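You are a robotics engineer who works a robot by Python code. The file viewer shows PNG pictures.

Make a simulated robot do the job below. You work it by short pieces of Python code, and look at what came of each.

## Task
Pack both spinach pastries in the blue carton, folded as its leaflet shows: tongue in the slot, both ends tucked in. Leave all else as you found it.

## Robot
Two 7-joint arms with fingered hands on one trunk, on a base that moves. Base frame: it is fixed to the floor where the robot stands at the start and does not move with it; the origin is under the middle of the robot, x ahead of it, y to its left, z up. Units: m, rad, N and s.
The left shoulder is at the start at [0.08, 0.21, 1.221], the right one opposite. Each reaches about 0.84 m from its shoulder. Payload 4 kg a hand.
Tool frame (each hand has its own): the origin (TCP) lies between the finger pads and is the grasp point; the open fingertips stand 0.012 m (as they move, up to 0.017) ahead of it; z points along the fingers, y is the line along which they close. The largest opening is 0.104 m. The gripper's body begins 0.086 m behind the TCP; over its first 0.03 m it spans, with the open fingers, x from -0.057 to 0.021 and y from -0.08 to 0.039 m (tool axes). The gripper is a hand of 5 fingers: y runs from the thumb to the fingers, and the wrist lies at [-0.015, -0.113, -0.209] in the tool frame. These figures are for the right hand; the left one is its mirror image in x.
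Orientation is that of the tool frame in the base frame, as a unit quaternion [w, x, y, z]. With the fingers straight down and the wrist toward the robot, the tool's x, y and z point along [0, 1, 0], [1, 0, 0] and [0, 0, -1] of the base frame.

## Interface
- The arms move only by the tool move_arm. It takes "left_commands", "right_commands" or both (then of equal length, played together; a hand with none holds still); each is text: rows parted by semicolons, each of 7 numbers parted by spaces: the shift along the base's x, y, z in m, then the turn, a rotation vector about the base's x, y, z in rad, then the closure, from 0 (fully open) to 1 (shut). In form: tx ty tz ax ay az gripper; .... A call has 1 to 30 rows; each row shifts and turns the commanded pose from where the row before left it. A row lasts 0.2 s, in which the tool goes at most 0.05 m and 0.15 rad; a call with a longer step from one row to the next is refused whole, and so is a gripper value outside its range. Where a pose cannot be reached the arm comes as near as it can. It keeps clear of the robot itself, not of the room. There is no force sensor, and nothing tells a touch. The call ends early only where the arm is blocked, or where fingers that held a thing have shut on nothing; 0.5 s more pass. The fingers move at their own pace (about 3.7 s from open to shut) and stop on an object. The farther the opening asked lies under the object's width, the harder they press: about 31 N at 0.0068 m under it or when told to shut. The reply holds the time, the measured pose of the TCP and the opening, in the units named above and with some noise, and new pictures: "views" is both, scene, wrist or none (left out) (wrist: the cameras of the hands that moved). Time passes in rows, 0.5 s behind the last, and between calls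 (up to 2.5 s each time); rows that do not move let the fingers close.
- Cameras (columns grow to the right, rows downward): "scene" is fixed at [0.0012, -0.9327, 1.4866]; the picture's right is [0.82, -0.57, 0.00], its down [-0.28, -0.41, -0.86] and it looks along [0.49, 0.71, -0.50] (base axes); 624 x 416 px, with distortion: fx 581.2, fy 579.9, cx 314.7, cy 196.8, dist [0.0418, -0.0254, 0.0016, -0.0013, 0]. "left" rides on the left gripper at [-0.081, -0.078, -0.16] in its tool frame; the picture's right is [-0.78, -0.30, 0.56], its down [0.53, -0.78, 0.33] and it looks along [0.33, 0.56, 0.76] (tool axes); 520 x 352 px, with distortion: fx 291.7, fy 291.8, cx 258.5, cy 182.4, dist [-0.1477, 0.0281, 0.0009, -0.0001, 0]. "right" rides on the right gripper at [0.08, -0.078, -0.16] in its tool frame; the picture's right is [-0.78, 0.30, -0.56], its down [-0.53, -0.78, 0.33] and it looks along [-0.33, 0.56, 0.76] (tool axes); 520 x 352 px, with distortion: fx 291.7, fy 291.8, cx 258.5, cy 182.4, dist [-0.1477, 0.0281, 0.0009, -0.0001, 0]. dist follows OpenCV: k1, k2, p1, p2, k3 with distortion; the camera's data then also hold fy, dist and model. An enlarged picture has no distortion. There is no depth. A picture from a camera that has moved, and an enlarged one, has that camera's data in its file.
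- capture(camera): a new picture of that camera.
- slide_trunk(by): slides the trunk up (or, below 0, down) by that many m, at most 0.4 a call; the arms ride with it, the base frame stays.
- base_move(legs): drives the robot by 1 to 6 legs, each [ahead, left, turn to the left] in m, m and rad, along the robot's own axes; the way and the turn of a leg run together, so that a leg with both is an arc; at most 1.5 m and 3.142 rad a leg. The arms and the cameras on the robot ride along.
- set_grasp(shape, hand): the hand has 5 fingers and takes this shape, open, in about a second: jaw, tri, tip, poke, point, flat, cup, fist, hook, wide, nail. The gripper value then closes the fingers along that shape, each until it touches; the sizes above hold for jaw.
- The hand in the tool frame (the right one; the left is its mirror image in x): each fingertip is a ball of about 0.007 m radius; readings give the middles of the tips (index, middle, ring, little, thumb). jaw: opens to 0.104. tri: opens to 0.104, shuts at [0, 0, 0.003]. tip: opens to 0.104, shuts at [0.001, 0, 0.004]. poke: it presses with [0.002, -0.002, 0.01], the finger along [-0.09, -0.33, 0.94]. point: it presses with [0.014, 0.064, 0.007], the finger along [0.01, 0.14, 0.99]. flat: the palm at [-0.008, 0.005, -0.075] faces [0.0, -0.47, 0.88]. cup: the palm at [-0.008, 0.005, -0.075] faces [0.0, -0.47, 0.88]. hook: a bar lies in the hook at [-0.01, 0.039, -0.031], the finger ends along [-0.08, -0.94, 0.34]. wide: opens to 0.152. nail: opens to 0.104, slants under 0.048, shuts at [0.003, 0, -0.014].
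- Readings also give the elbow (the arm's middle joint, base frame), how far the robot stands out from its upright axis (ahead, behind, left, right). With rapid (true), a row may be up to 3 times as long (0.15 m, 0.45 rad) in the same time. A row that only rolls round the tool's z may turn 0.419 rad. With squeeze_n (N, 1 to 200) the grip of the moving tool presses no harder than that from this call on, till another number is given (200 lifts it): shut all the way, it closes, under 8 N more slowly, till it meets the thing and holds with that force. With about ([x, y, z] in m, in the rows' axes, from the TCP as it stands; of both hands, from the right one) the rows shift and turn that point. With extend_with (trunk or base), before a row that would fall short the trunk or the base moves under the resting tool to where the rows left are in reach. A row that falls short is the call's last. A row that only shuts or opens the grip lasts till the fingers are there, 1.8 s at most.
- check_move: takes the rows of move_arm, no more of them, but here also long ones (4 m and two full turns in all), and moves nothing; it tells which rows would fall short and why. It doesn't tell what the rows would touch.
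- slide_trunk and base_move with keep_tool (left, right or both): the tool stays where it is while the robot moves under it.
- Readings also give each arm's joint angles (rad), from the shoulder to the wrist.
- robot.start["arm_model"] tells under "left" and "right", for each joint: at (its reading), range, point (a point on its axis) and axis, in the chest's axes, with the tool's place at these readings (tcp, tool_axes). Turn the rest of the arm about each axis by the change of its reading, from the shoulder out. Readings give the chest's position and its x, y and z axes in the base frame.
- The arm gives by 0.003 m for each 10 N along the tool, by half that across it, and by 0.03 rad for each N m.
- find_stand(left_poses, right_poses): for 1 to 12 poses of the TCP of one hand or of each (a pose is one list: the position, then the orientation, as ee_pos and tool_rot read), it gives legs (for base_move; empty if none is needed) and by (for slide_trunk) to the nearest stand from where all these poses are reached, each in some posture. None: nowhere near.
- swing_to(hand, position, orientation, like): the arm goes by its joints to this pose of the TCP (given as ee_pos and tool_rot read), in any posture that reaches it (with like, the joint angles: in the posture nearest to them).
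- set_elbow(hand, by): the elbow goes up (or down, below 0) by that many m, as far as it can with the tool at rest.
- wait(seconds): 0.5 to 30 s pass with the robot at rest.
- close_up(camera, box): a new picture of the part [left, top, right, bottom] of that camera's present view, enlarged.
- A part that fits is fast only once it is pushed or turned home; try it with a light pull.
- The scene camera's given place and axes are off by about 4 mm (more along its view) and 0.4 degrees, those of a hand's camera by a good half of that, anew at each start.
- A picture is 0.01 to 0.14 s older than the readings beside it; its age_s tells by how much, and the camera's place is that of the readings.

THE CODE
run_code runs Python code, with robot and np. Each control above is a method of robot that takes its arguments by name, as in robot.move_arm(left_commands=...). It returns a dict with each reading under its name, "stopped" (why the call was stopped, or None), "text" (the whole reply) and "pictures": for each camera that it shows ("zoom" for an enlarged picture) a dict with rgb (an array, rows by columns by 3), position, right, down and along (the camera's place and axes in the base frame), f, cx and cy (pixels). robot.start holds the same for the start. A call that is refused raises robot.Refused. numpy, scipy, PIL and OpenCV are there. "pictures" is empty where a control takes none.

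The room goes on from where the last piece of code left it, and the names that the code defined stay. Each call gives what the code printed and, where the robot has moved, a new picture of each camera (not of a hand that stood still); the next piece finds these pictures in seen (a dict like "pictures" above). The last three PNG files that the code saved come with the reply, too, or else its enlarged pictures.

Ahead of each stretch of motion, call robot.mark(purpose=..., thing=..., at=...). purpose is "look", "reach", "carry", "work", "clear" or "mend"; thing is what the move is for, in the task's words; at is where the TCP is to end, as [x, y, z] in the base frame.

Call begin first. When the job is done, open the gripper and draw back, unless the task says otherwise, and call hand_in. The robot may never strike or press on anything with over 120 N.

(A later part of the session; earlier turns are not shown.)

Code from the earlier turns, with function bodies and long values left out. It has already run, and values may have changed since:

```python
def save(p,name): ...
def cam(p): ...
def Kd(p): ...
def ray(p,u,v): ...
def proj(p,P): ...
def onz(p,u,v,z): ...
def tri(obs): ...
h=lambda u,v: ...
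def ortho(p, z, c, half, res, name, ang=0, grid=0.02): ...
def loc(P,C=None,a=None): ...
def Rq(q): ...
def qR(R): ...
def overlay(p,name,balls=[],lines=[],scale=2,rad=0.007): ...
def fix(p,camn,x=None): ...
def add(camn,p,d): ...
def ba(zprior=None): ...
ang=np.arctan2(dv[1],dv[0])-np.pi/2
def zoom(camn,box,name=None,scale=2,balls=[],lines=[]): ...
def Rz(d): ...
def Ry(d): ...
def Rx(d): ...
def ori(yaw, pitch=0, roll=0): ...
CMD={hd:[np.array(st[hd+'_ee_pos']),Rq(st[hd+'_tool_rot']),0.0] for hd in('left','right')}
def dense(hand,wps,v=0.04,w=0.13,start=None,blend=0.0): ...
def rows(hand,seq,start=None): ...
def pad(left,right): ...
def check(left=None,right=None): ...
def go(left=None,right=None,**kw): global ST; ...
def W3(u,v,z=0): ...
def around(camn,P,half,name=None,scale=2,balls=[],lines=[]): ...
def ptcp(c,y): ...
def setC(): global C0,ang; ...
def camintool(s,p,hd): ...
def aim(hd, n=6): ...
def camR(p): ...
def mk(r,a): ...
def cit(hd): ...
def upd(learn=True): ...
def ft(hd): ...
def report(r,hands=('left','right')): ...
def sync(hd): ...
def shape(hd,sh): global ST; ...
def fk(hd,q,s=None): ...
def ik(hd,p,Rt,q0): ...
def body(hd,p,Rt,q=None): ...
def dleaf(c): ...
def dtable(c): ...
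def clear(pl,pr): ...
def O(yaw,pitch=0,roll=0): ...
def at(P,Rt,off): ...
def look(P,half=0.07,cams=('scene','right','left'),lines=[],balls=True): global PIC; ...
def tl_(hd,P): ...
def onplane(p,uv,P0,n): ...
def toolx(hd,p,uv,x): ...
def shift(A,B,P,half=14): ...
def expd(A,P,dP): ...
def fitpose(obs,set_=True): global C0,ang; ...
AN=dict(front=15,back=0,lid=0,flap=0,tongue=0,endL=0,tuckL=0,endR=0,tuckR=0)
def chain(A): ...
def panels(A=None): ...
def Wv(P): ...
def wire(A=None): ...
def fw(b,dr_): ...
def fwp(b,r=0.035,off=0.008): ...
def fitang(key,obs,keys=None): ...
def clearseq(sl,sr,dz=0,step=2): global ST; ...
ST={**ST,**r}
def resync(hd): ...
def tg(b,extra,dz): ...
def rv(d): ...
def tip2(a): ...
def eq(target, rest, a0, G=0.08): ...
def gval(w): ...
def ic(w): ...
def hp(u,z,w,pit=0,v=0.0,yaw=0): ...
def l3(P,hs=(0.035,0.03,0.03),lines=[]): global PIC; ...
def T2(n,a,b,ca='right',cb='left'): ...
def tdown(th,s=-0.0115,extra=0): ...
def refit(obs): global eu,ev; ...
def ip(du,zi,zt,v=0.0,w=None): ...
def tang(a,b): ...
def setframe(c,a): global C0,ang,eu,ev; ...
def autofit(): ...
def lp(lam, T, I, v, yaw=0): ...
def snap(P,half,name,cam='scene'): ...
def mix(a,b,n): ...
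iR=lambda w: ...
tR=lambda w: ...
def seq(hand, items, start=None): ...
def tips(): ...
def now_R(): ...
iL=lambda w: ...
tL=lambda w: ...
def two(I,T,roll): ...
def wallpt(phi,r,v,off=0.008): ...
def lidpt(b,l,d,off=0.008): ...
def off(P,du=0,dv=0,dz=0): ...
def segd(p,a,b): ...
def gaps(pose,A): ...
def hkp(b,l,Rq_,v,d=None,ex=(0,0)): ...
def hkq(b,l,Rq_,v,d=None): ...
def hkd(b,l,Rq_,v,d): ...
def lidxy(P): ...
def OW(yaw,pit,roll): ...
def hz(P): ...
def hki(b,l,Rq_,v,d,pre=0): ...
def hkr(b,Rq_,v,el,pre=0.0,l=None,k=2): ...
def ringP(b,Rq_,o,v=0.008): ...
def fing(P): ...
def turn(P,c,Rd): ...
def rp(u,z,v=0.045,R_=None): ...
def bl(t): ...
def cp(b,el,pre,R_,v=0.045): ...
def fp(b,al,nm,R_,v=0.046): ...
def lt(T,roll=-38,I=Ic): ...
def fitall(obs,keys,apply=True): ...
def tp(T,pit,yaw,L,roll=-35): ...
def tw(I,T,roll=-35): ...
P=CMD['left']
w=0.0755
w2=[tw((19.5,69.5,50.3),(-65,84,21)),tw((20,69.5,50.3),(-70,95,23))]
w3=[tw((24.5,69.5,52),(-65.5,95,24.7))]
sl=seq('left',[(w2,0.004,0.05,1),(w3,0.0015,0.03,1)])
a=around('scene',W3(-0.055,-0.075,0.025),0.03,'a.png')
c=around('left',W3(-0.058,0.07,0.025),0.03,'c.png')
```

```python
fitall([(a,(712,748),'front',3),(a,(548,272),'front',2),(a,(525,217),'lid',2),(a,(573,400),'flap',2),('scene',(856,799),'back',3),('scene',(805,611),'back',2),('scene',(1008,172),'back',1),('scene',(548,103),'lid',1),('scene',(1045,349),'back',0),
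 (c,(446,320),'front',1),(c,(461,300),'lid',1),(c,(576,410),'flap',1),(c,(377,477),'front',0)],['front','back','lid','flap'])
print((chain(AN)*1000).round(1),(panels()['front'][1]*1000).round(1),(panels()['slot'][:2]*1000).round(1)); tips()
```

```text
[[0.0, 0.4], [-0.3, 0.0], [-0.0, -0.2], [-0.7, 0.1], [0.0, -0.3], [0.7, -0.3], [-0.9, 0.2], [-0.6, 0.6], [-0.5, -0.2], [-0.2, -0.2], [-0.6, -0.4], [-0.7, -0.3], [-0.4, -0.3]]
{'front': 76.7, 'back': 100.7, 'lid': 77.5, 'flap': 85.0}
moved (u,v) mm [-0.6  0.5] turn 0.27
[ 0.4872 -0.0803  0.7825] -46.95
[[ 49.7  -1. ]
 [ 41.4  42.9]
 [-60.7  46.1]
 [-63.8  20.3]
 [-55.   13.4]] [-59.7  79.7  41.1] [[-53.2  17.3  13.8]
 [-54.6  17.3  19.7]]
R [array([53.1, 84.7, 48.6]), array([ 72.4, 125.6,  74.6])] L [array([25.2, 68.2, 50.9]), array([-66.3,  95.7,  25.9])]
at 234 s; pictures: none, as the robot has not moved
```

```python
P=CMD['left']; w=0.084; print([(loc(P[0]+P[1].apply(f))*1000).round(1) for f in(iL(w),tL(w))])
w2=[tw((24.7,68.8,52.3),(-72.5,88,25)),tw((24.7,68.8,52.6),(-74,62,25))]
print([x[2] for x in w2]); w2[0]=(w2[0][0],w2[0][1],w2[1][2])
sl=seq('left',[(w2,0.004,0.045,1)])
clearseq(sl,None,step=20)
robot.mark(purpose='work',thing='tongue of the blue carton',at=[float(x) for x in w2[-1][0]])
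r=go(left=sl); tips(); print(ST['left_fingertips'])
l3(W3(-0.02,0.0,0.025),(0.085,0,0.085),lines=wire())
b=around('scene',W3(-0.055,-0.075,0.025),0.03,'b.png')
```

```text
[array([25.4, 68.9, 52. ]), array([-64.5,  95.1,  25.1])]
[np.float64(0.13651717475320924), np.float64(0.1370851801604236)]
 0 | [-0.   0.5 -0.1  1.   1.1 -1.5 -0.9] e0.000 leaf 0.054 tab 0.073 | [-0.4  0.4  0.3  1.5  0.2 -1.6  0.7] e0.000 leaf 0.157 tab 0.078 | btw 0.070 8 11
 8 | [-0.   0.2 -0.   1.4  1.1 -1.3 -0.7] e0.000 leaf 0.088 tab 0.073 | [-0.4  0.4  0.3  1.5  0.2 -1.6  0.7] e0.000 leaf 0.157 tab 0.078 | btw 0.070 8 11
left pos [ 0.5184 -0.0155  0.8266] err mm [-0.8 -0.1  2.2] rot [0.012 0.012 0.004] w 0.0896 q [-0.05  0.23 -0.04  1.38  1.04 -1.27 -0.68]
R [array([53. , 84.7, 48.6]), array([ 72.4, 125.6,  74.6])] L [array([24.8, 68.5, 55. ]), array([-76.4,  61.3,  28.7])]
[[-0.0004, 0.0519, 0.0032], [0.0088, -0.0041, -0.0471], [0.0252, -0.0059, -0.0551], [0.0364, -0.0085, -0.0613], [-0.0004, -0.0529, 0.0029]]
at 236 s; pictures: scene, left, a.png, c.png, b.png
```

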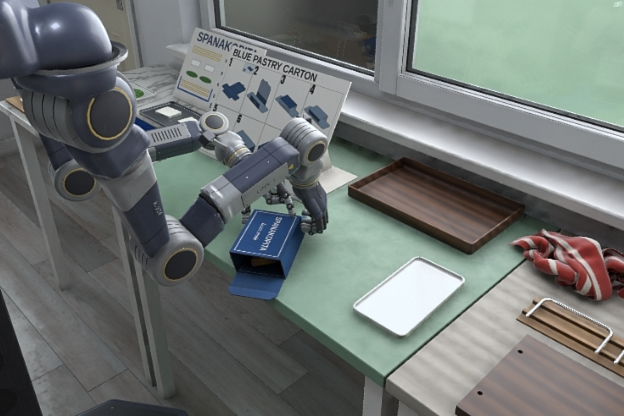

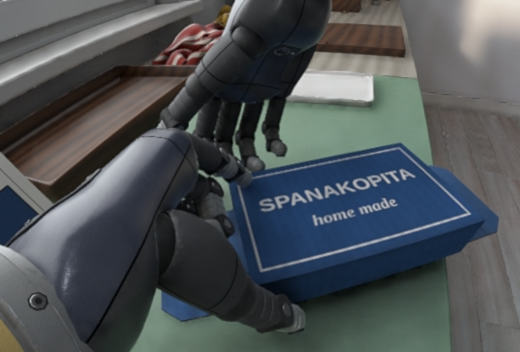

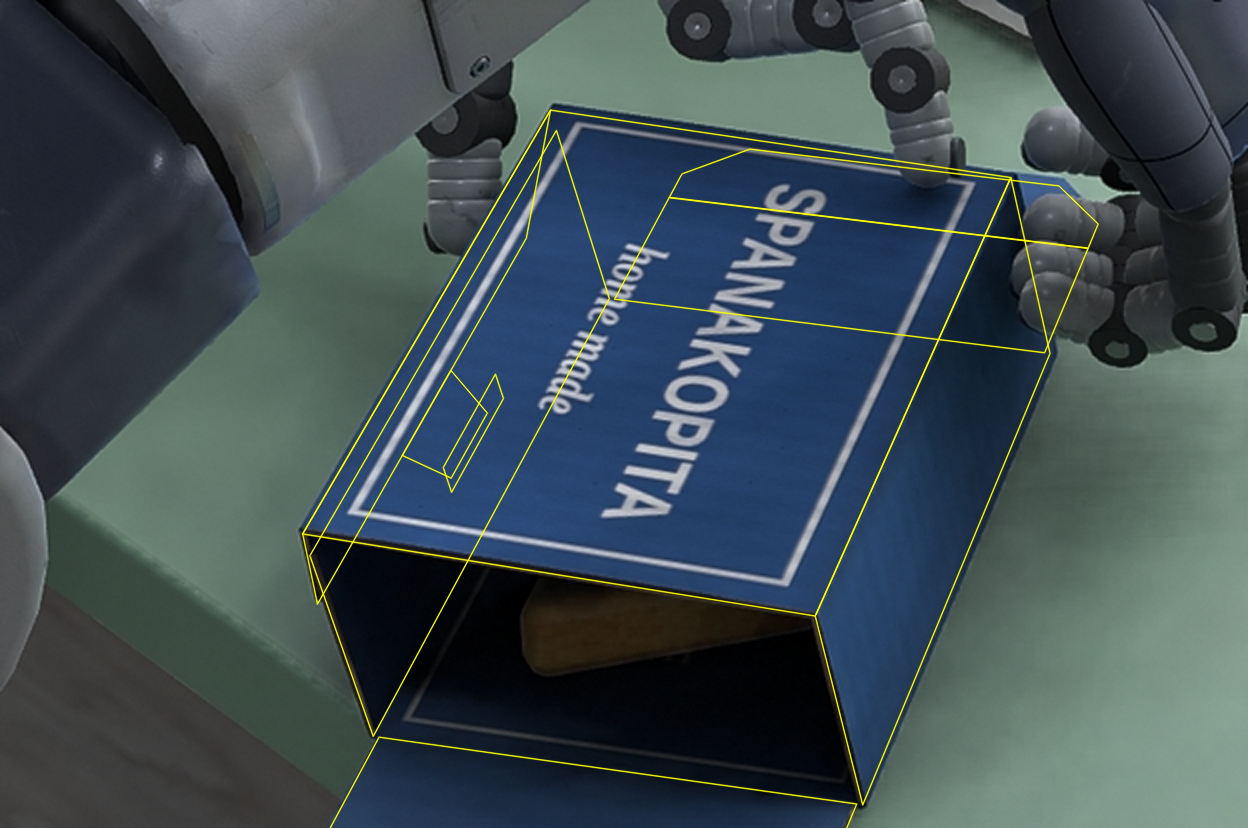

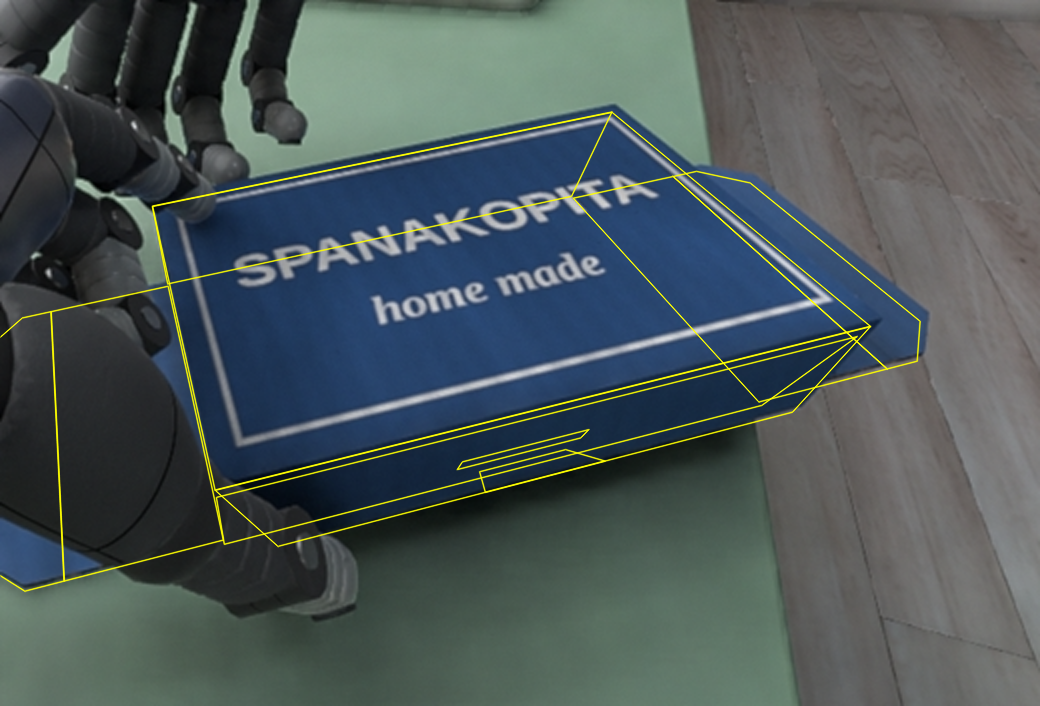

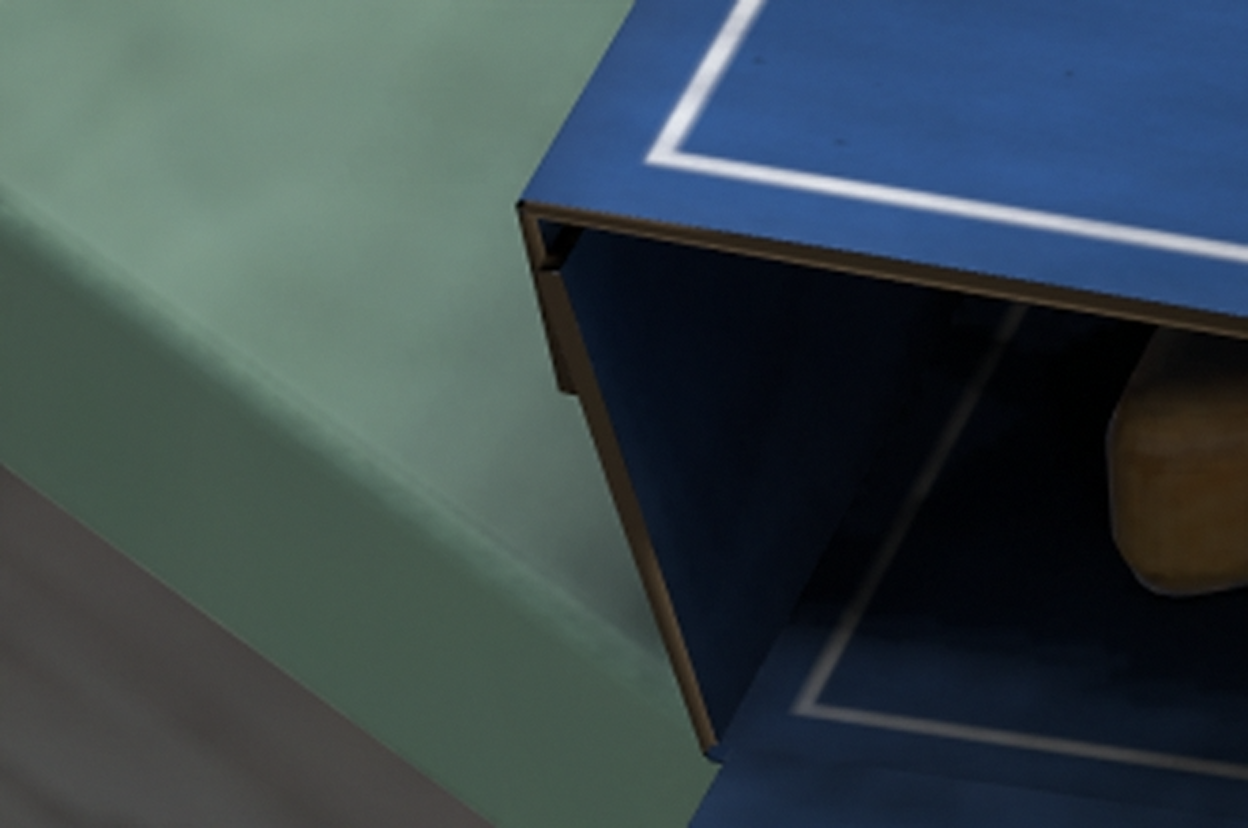

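```python
Lq=0.0134+0.1035*(1-CMD['left'][2]); print(Lq,gval(Lq-0.0134),CMD['left'][2]); Lq*=1000
w2=[tp((-78,56,24),26,4,Lq),tp((-77,42,23),44,5,Lq)]
w2=[(x[0],x[1],CMD['left'][2]) for x in w2]
sl=seq('left',[(w2,0.008,0.08,0)])
clearseq(sl,None,step=3); check(sl)
robot.mark(purpose='reach',thing='flap of the blue carton',at=[float(x) for x in w2[-1][0]])
r=go(left=sl); tips()
l3(W3(-0.02,0.0,0.025),(0.085,0,0.085),lines=wire())
b=around('left',W3(-0.058,0.0,0.017),0.02,'b.png'); print(loc(b['position']))
```

```text
0.10271168385339614 0.1370851801604236 0.1370851801604236
 0 | [-0.   0.2 -0.   1.4  1.1 -1.3 -0.8] e0.000 leaf 0.094 tab 0.076 | [-0.4  0.4  0.3  1.5  0.2 -1.6  0.7] e0.000 leaf 0.157 tab 0.078 | btw 0.074 8 11
 3 | [-0.   0.1  0.   1.4  1.3 -1.2 -1. ] e0.000 leaf 0.113 tab 0.071 | [-0.4  0.4  0.3  1.5  0.2 -1.6  0.7] e0.000 leaf 0.157 tab 0.078 | btw 0.088 8 11
 6 | [-0.   0.   0.   1.4  1.6 -1.2 -1.3] e0.000 leaf 0.131 tab 0.043 | [-0.4  0.4  0.3  1.5  0.2 -1.6  0.7] e0.000 leaf 0.157 tab 0.078 | btw 0.103 8 11
7 rows: every row is in reach
left fingertips at the last pose, as now bent (base frame): [[0.523, -0.046, 0.876], [0.498, 0.025, 0.864], [0.51, 0.039, 0.86], [0.518, 0.049, 0.859], [0.466, 0.006, 0.805]]
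left pos [ 0.4908 -0.0148  0.8419] err mm [-1.9  2.1 -1.7] rot [0.011 0.009 0.003] w 0.0896 q [-0.03  0.02  0.03  1.36  1.57 -1.21 -1.32]
R [array([52.9, 84.7, 48.6]), array([ 72.3, 125.5,  74.6])] L [array([-5.9, 48.7, 93.2]), array([-82.2,  42.1,  21.6])]
[-0.2232  0.055   0.1359]
at 238 s; pictures: scene, left, a.png, c.png, b.png
```

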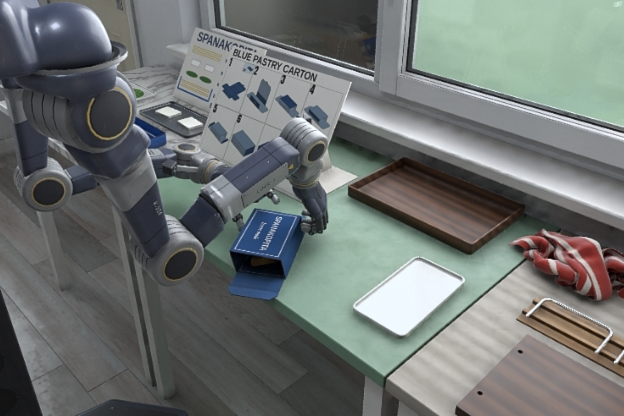

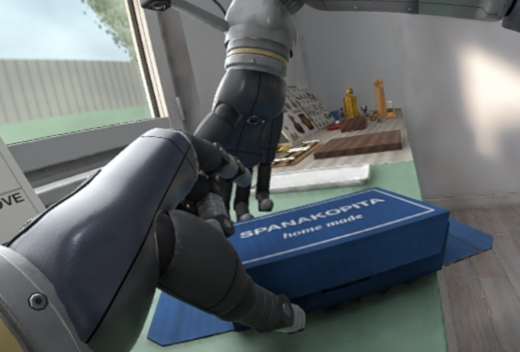

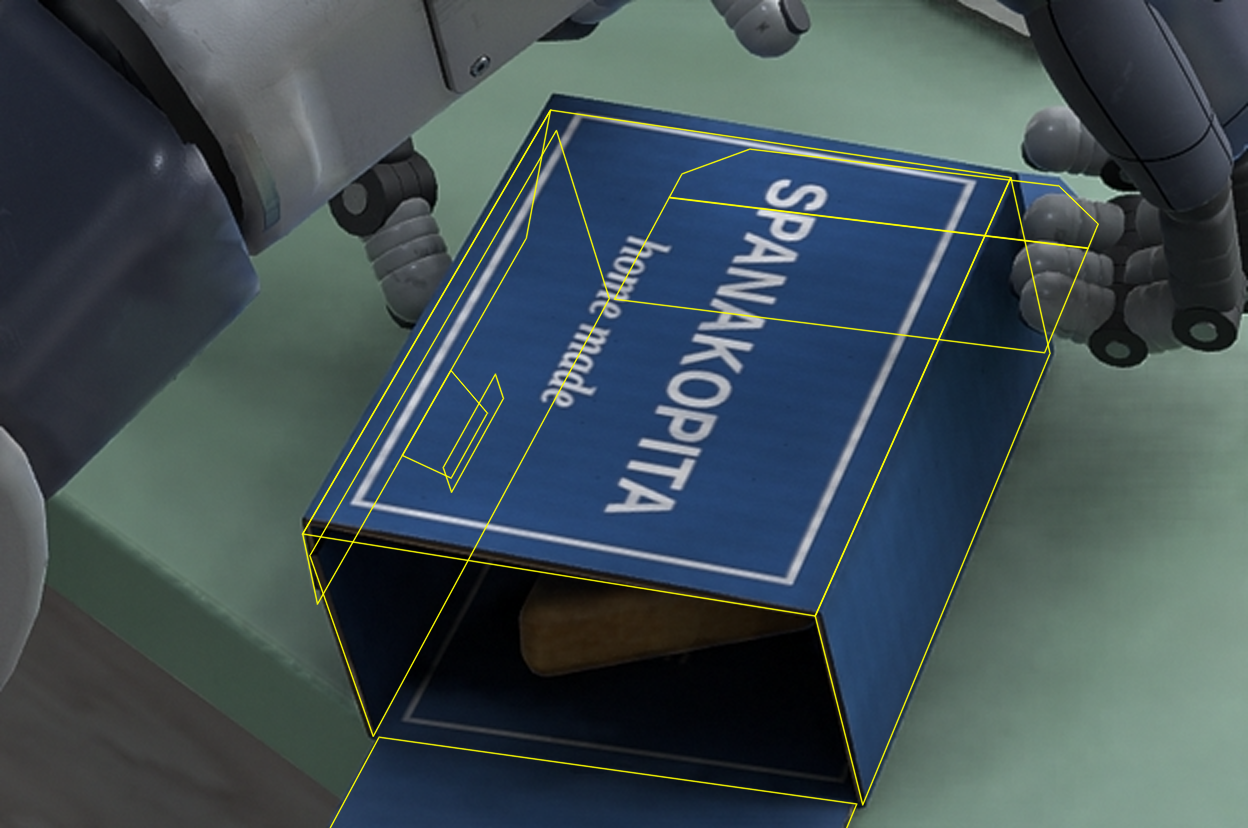

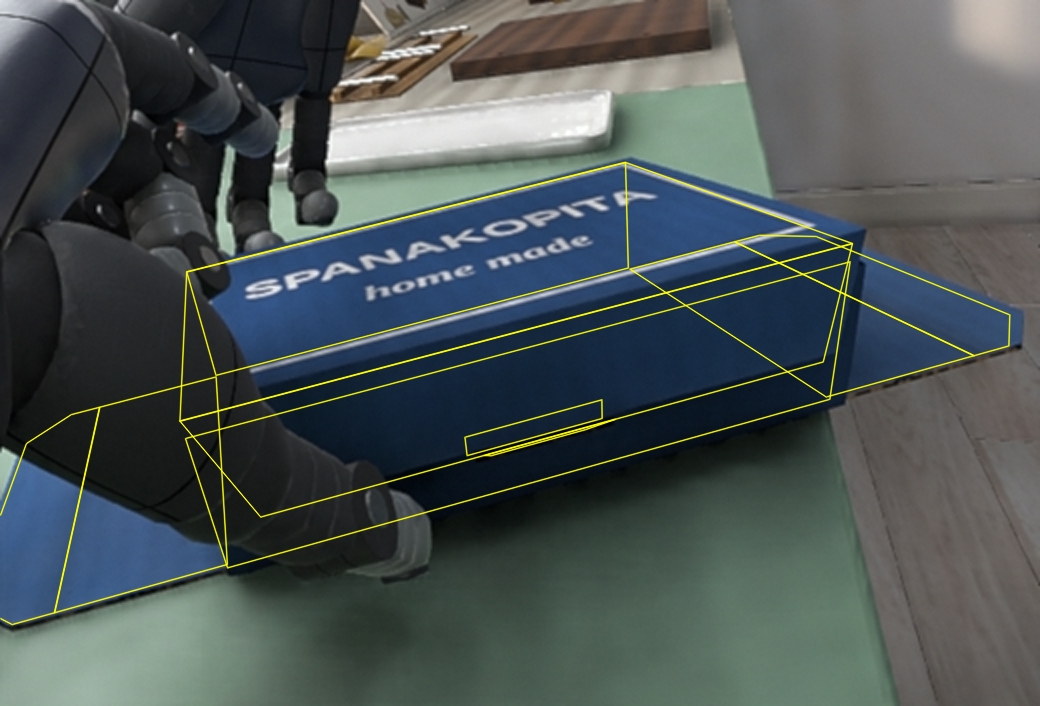

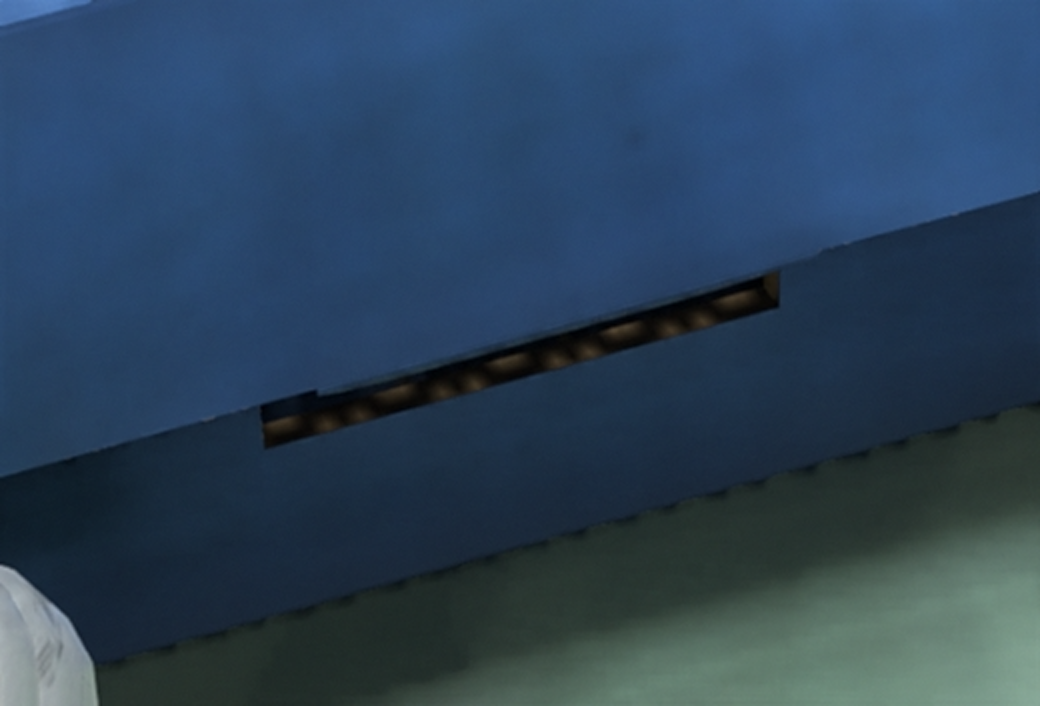

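```python
g=CMD['left'][2]
def tq(T,pit=44,yaw=5): x=tp(T,pit,yaw,Lq); return (x[0],x[1],g)
sl=seq('left',[([tq((-73,42,28.5))],0.004,0.08,1),([tq((-66,42,24)),tq((-61,42,21))],0.002,0.05,1)])
robot.mark(purpose='work',thing='tongue of the blue carton',at=[float(x) for x in sl[-1][0]])
r=go(left=sl); tips()
l3(W3(-0.02,0.0,0.025),(0.085,0,0.085),lines=wire())
b=around('scene',W3(-0.055,-0.075,0.025),0.03,'b.png')
```

```text
left pos [ 0.5034 -0.0298  0.8418] err mm [-0.2 -1.2  0.3] rot [0.013 0.013 0.   ] w 0.0886 q [-0.05  0.06  0.01  1.32  1.58 -1.17 -1.31]
R [array([52.6, 86.5, 49.1]), array([ 71.8, 127.3,  75.2])] L [array([13.8, 47.6, 93. ]), array([-64. ,  40. ,  21.5])]
at 240 s; pictures: scene, left, a.png, c.png, b.png
```

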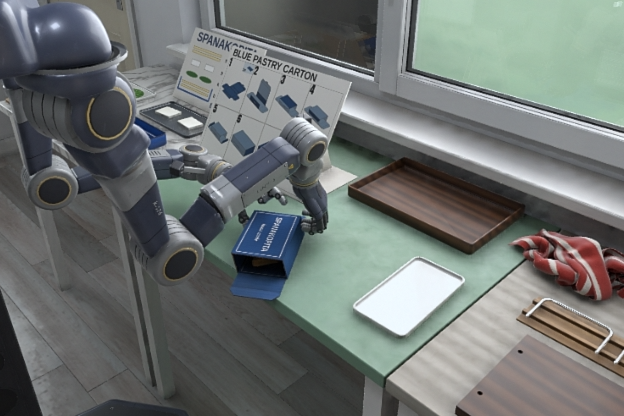

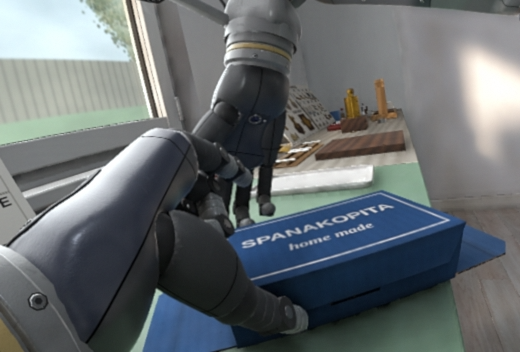

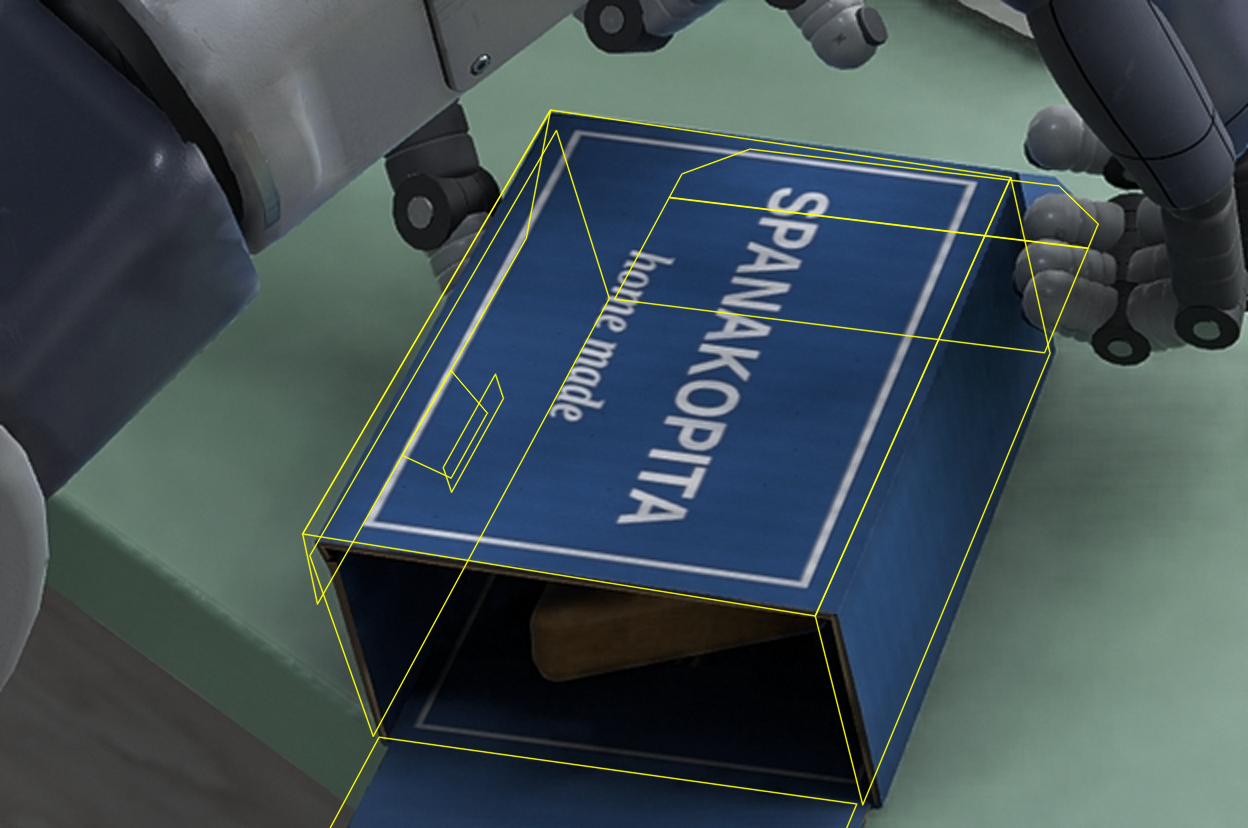

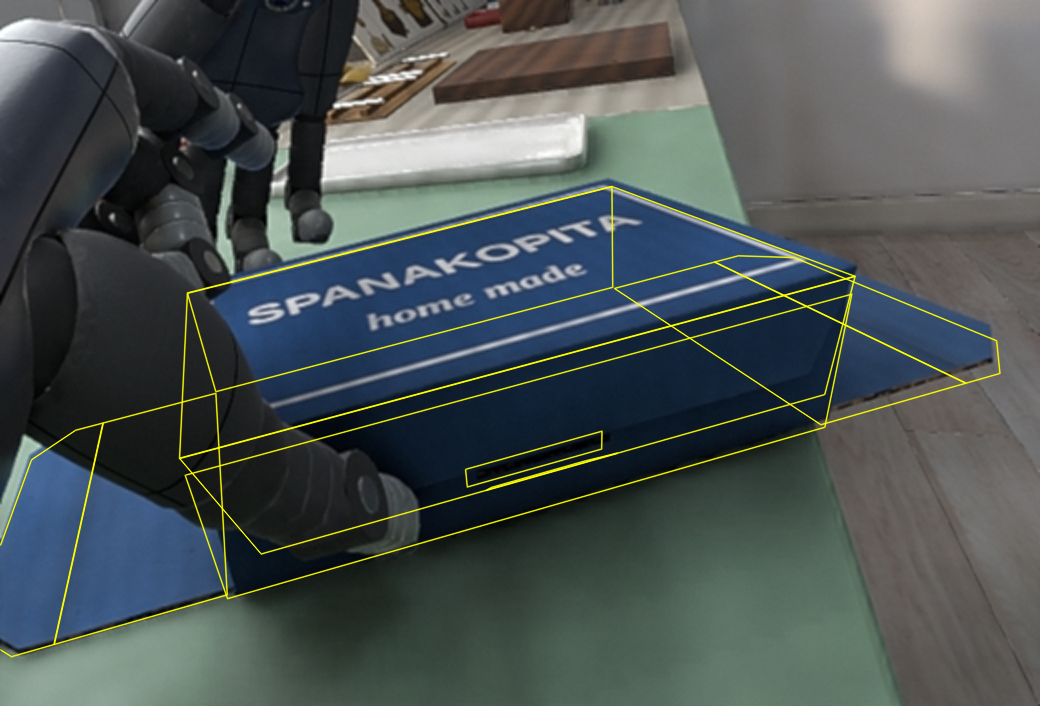

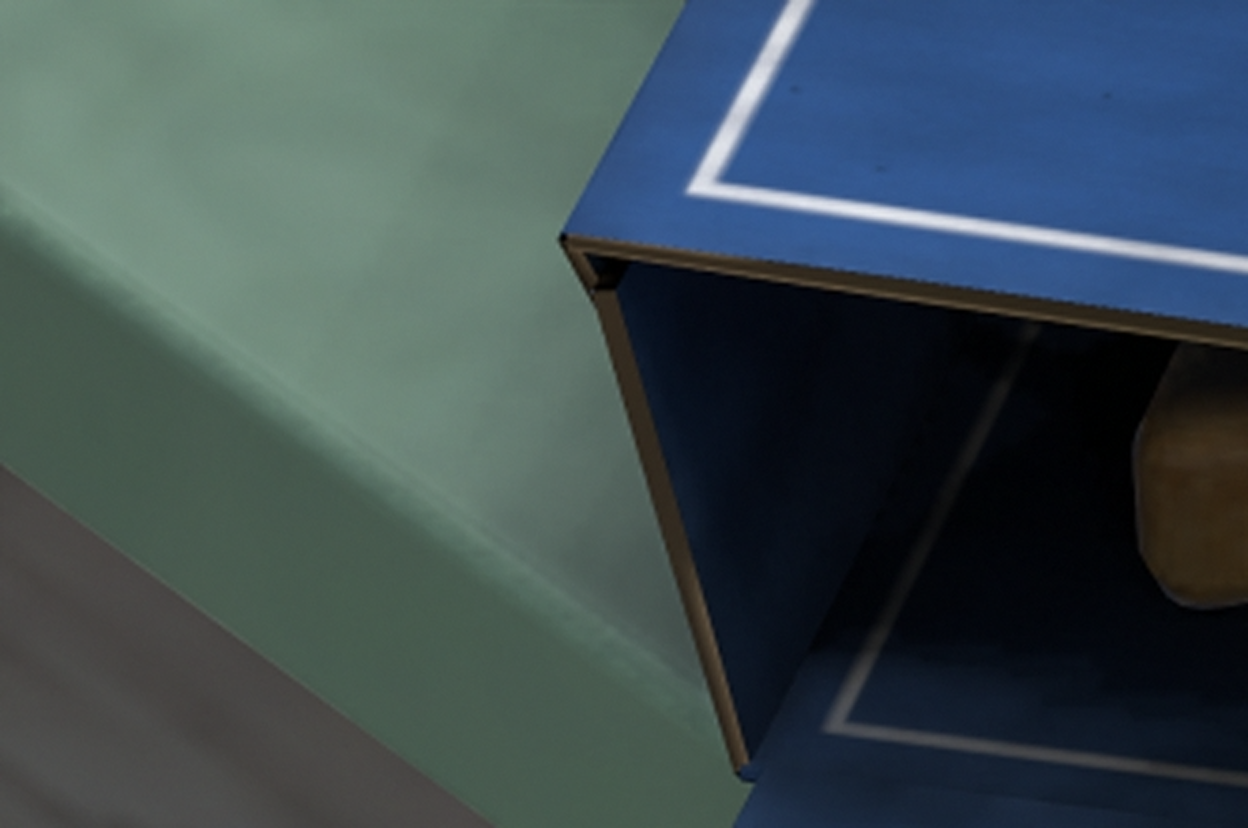

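```python
c=around('left',W3(-0.055,0.0,0.017),0.02,'c.png')
d=around('left',W3(-0.055,-0.06,0.02),0.035,'d.png')
e=around('right',W3(-0.055,0.07,0.03),0.03,'e.png')
```

```text
at 240 s; pictures: c.png, d.png, e.png
```

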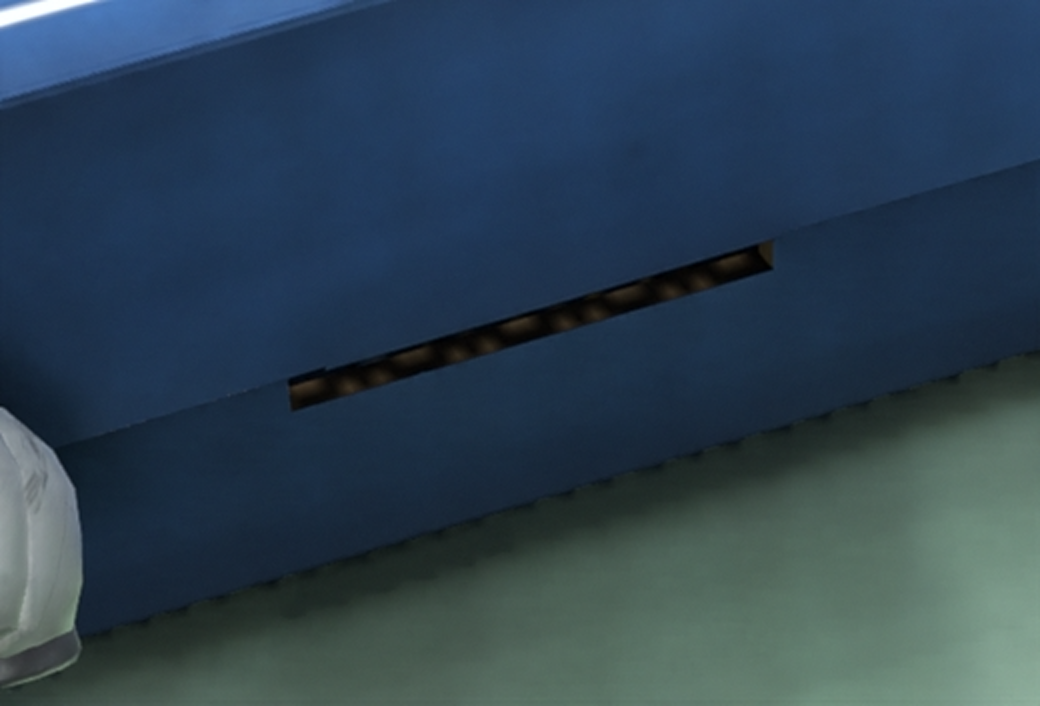

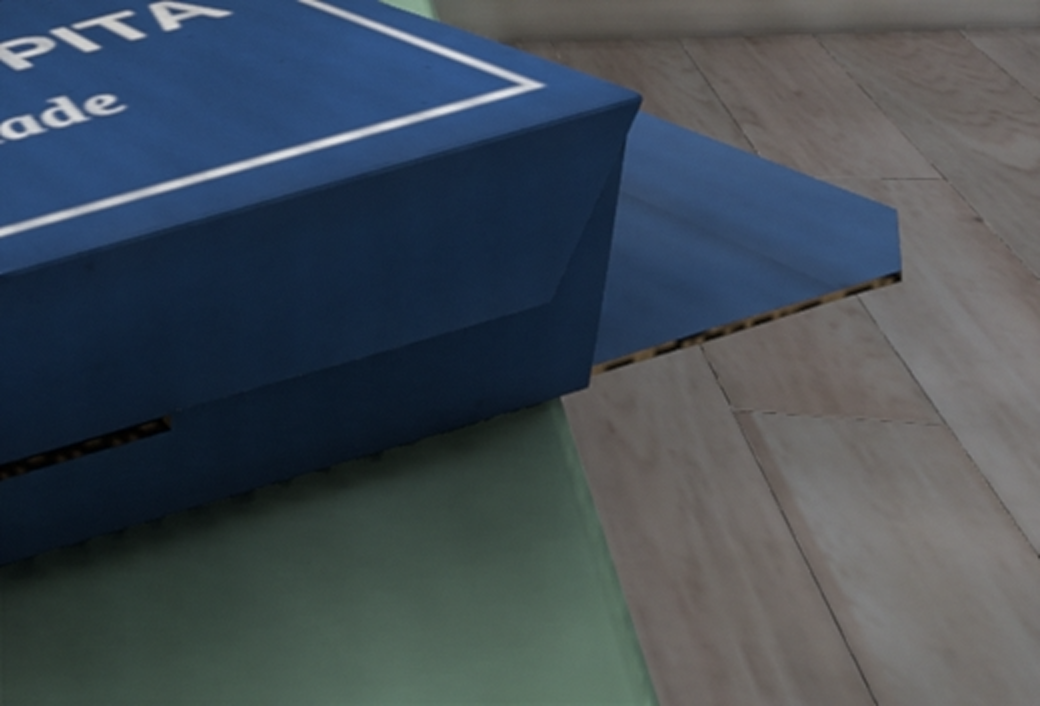

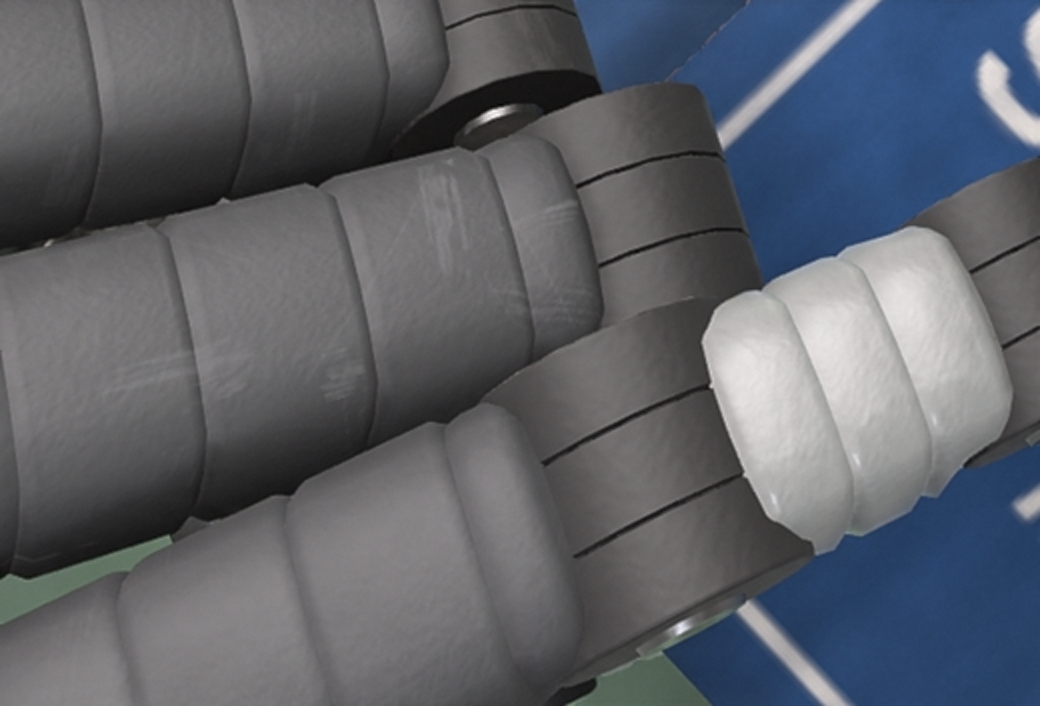

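```python
sl=seq('left',[([tq((-76,42,22))],0.004,0.08,0)]); PR=off(CMD['right'],du=0.010)
sr=seq('right',[([PR],0.003,0.08,0)])
robot.mark(purpose='clear',thing='blue carton',at=[float(x) for x in sl[-1][0]])
r=go(left=sl,right=sr); tips()
b=around('scene',W3(-0.055,-0.075,0.025),0.03,'a.png')
res=robot.wait(seconds=5); ST={**ST,**res}
b2=around('scene',W3(-0.055,-0.075,0.025),0.03,'b.png')
c=around('left',W3(-0.055,-0.03,0.025),0.045,'c.png')
```

```text
left pos [ 0.4925 -0.0181  0.8421] err mm [-0.9 -0.5 -0.4] rot [0.011 0.01  0.002] w 0.0884 q [-0.03  0.02  0.03  1.36  1.57 -1.2  -1.32]
right pos [ 0.5561 -0.0538  0.8369] err mm [ 0.9 -0.   0. ] rot [0.002 0.002 0.   ] w 0.0398 q [-0.36  0.42  0.3   1.48  0.17 -1.65  0.71]
R [array([61.1, 85.2, 50.4]), array([ 80.4, 126. ,  76.5])] L [array([-2.3, 47.7, 93.4]), array([-78.6,  40.5,  21.8])]
at 247 s; pictures: scene, right, left, a.png, b.png, c.png
```

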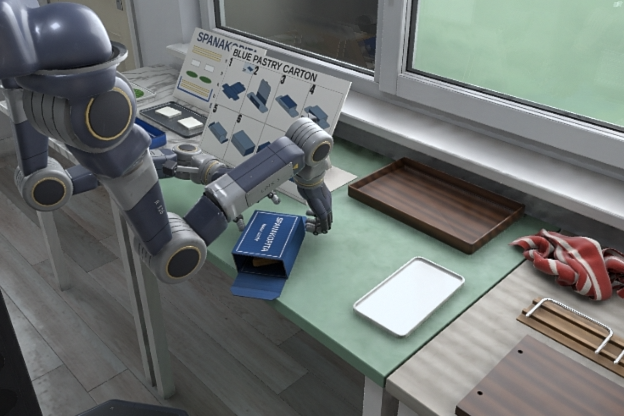

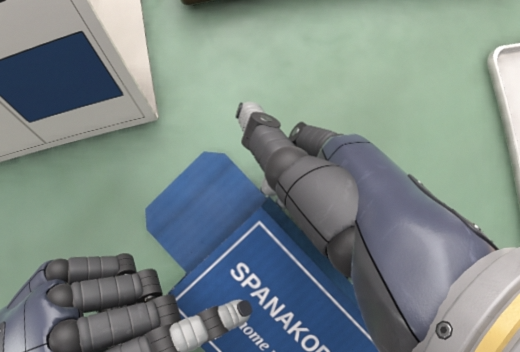

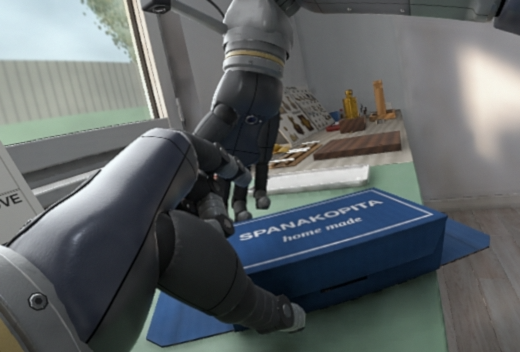

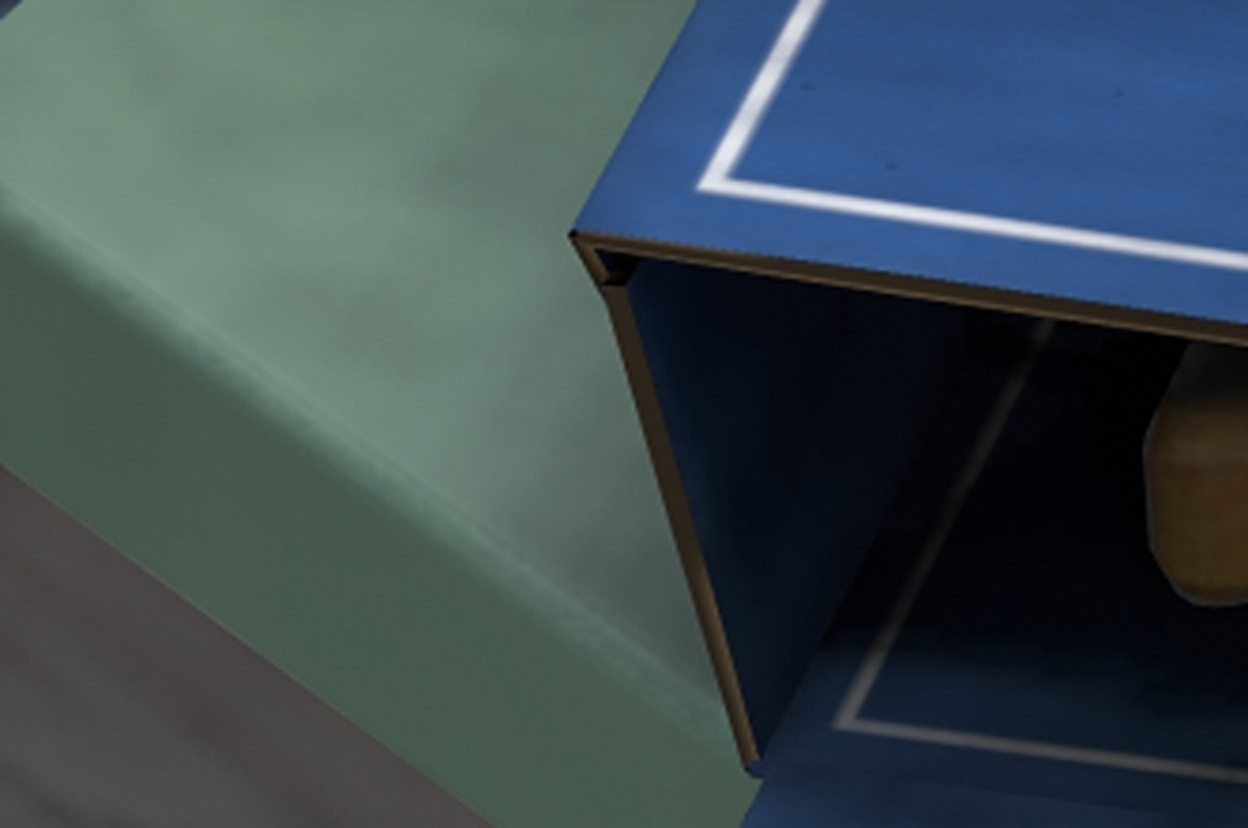

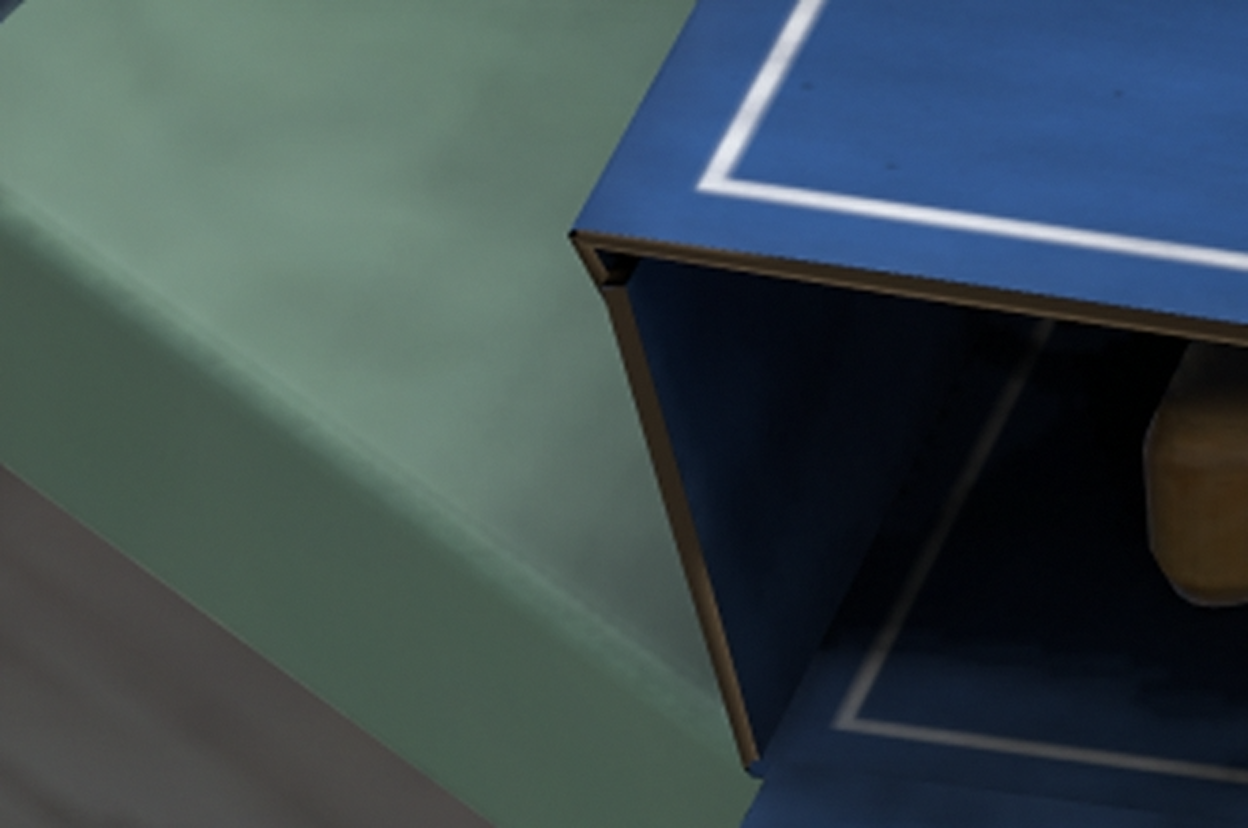

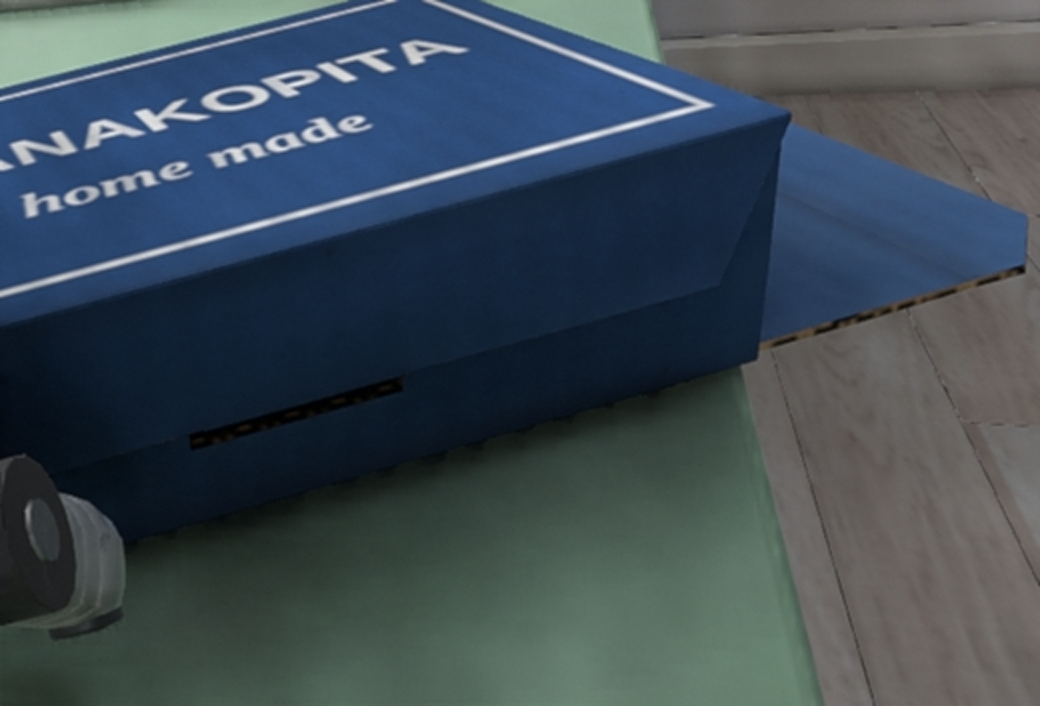

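```python
setframe(W3(0.002,0),ang+np.radians(1.7)); AN.update(front=79.5,back=99,lid=80,flap=103)
l3(W3(0,-0.05,0.02),(0.085,0,0.11),lines=wire())
PIC['right']=around('right',W3(0,0.09,0.02),0.08,'b.png',lines=wire())
```

```text
moved (u,v) mm [2. 0.] turn 1.7
[ 0.4886 -0.0818  0.7825] -45.25
at 247 s; pictures: a.png, c.png, b.png
```

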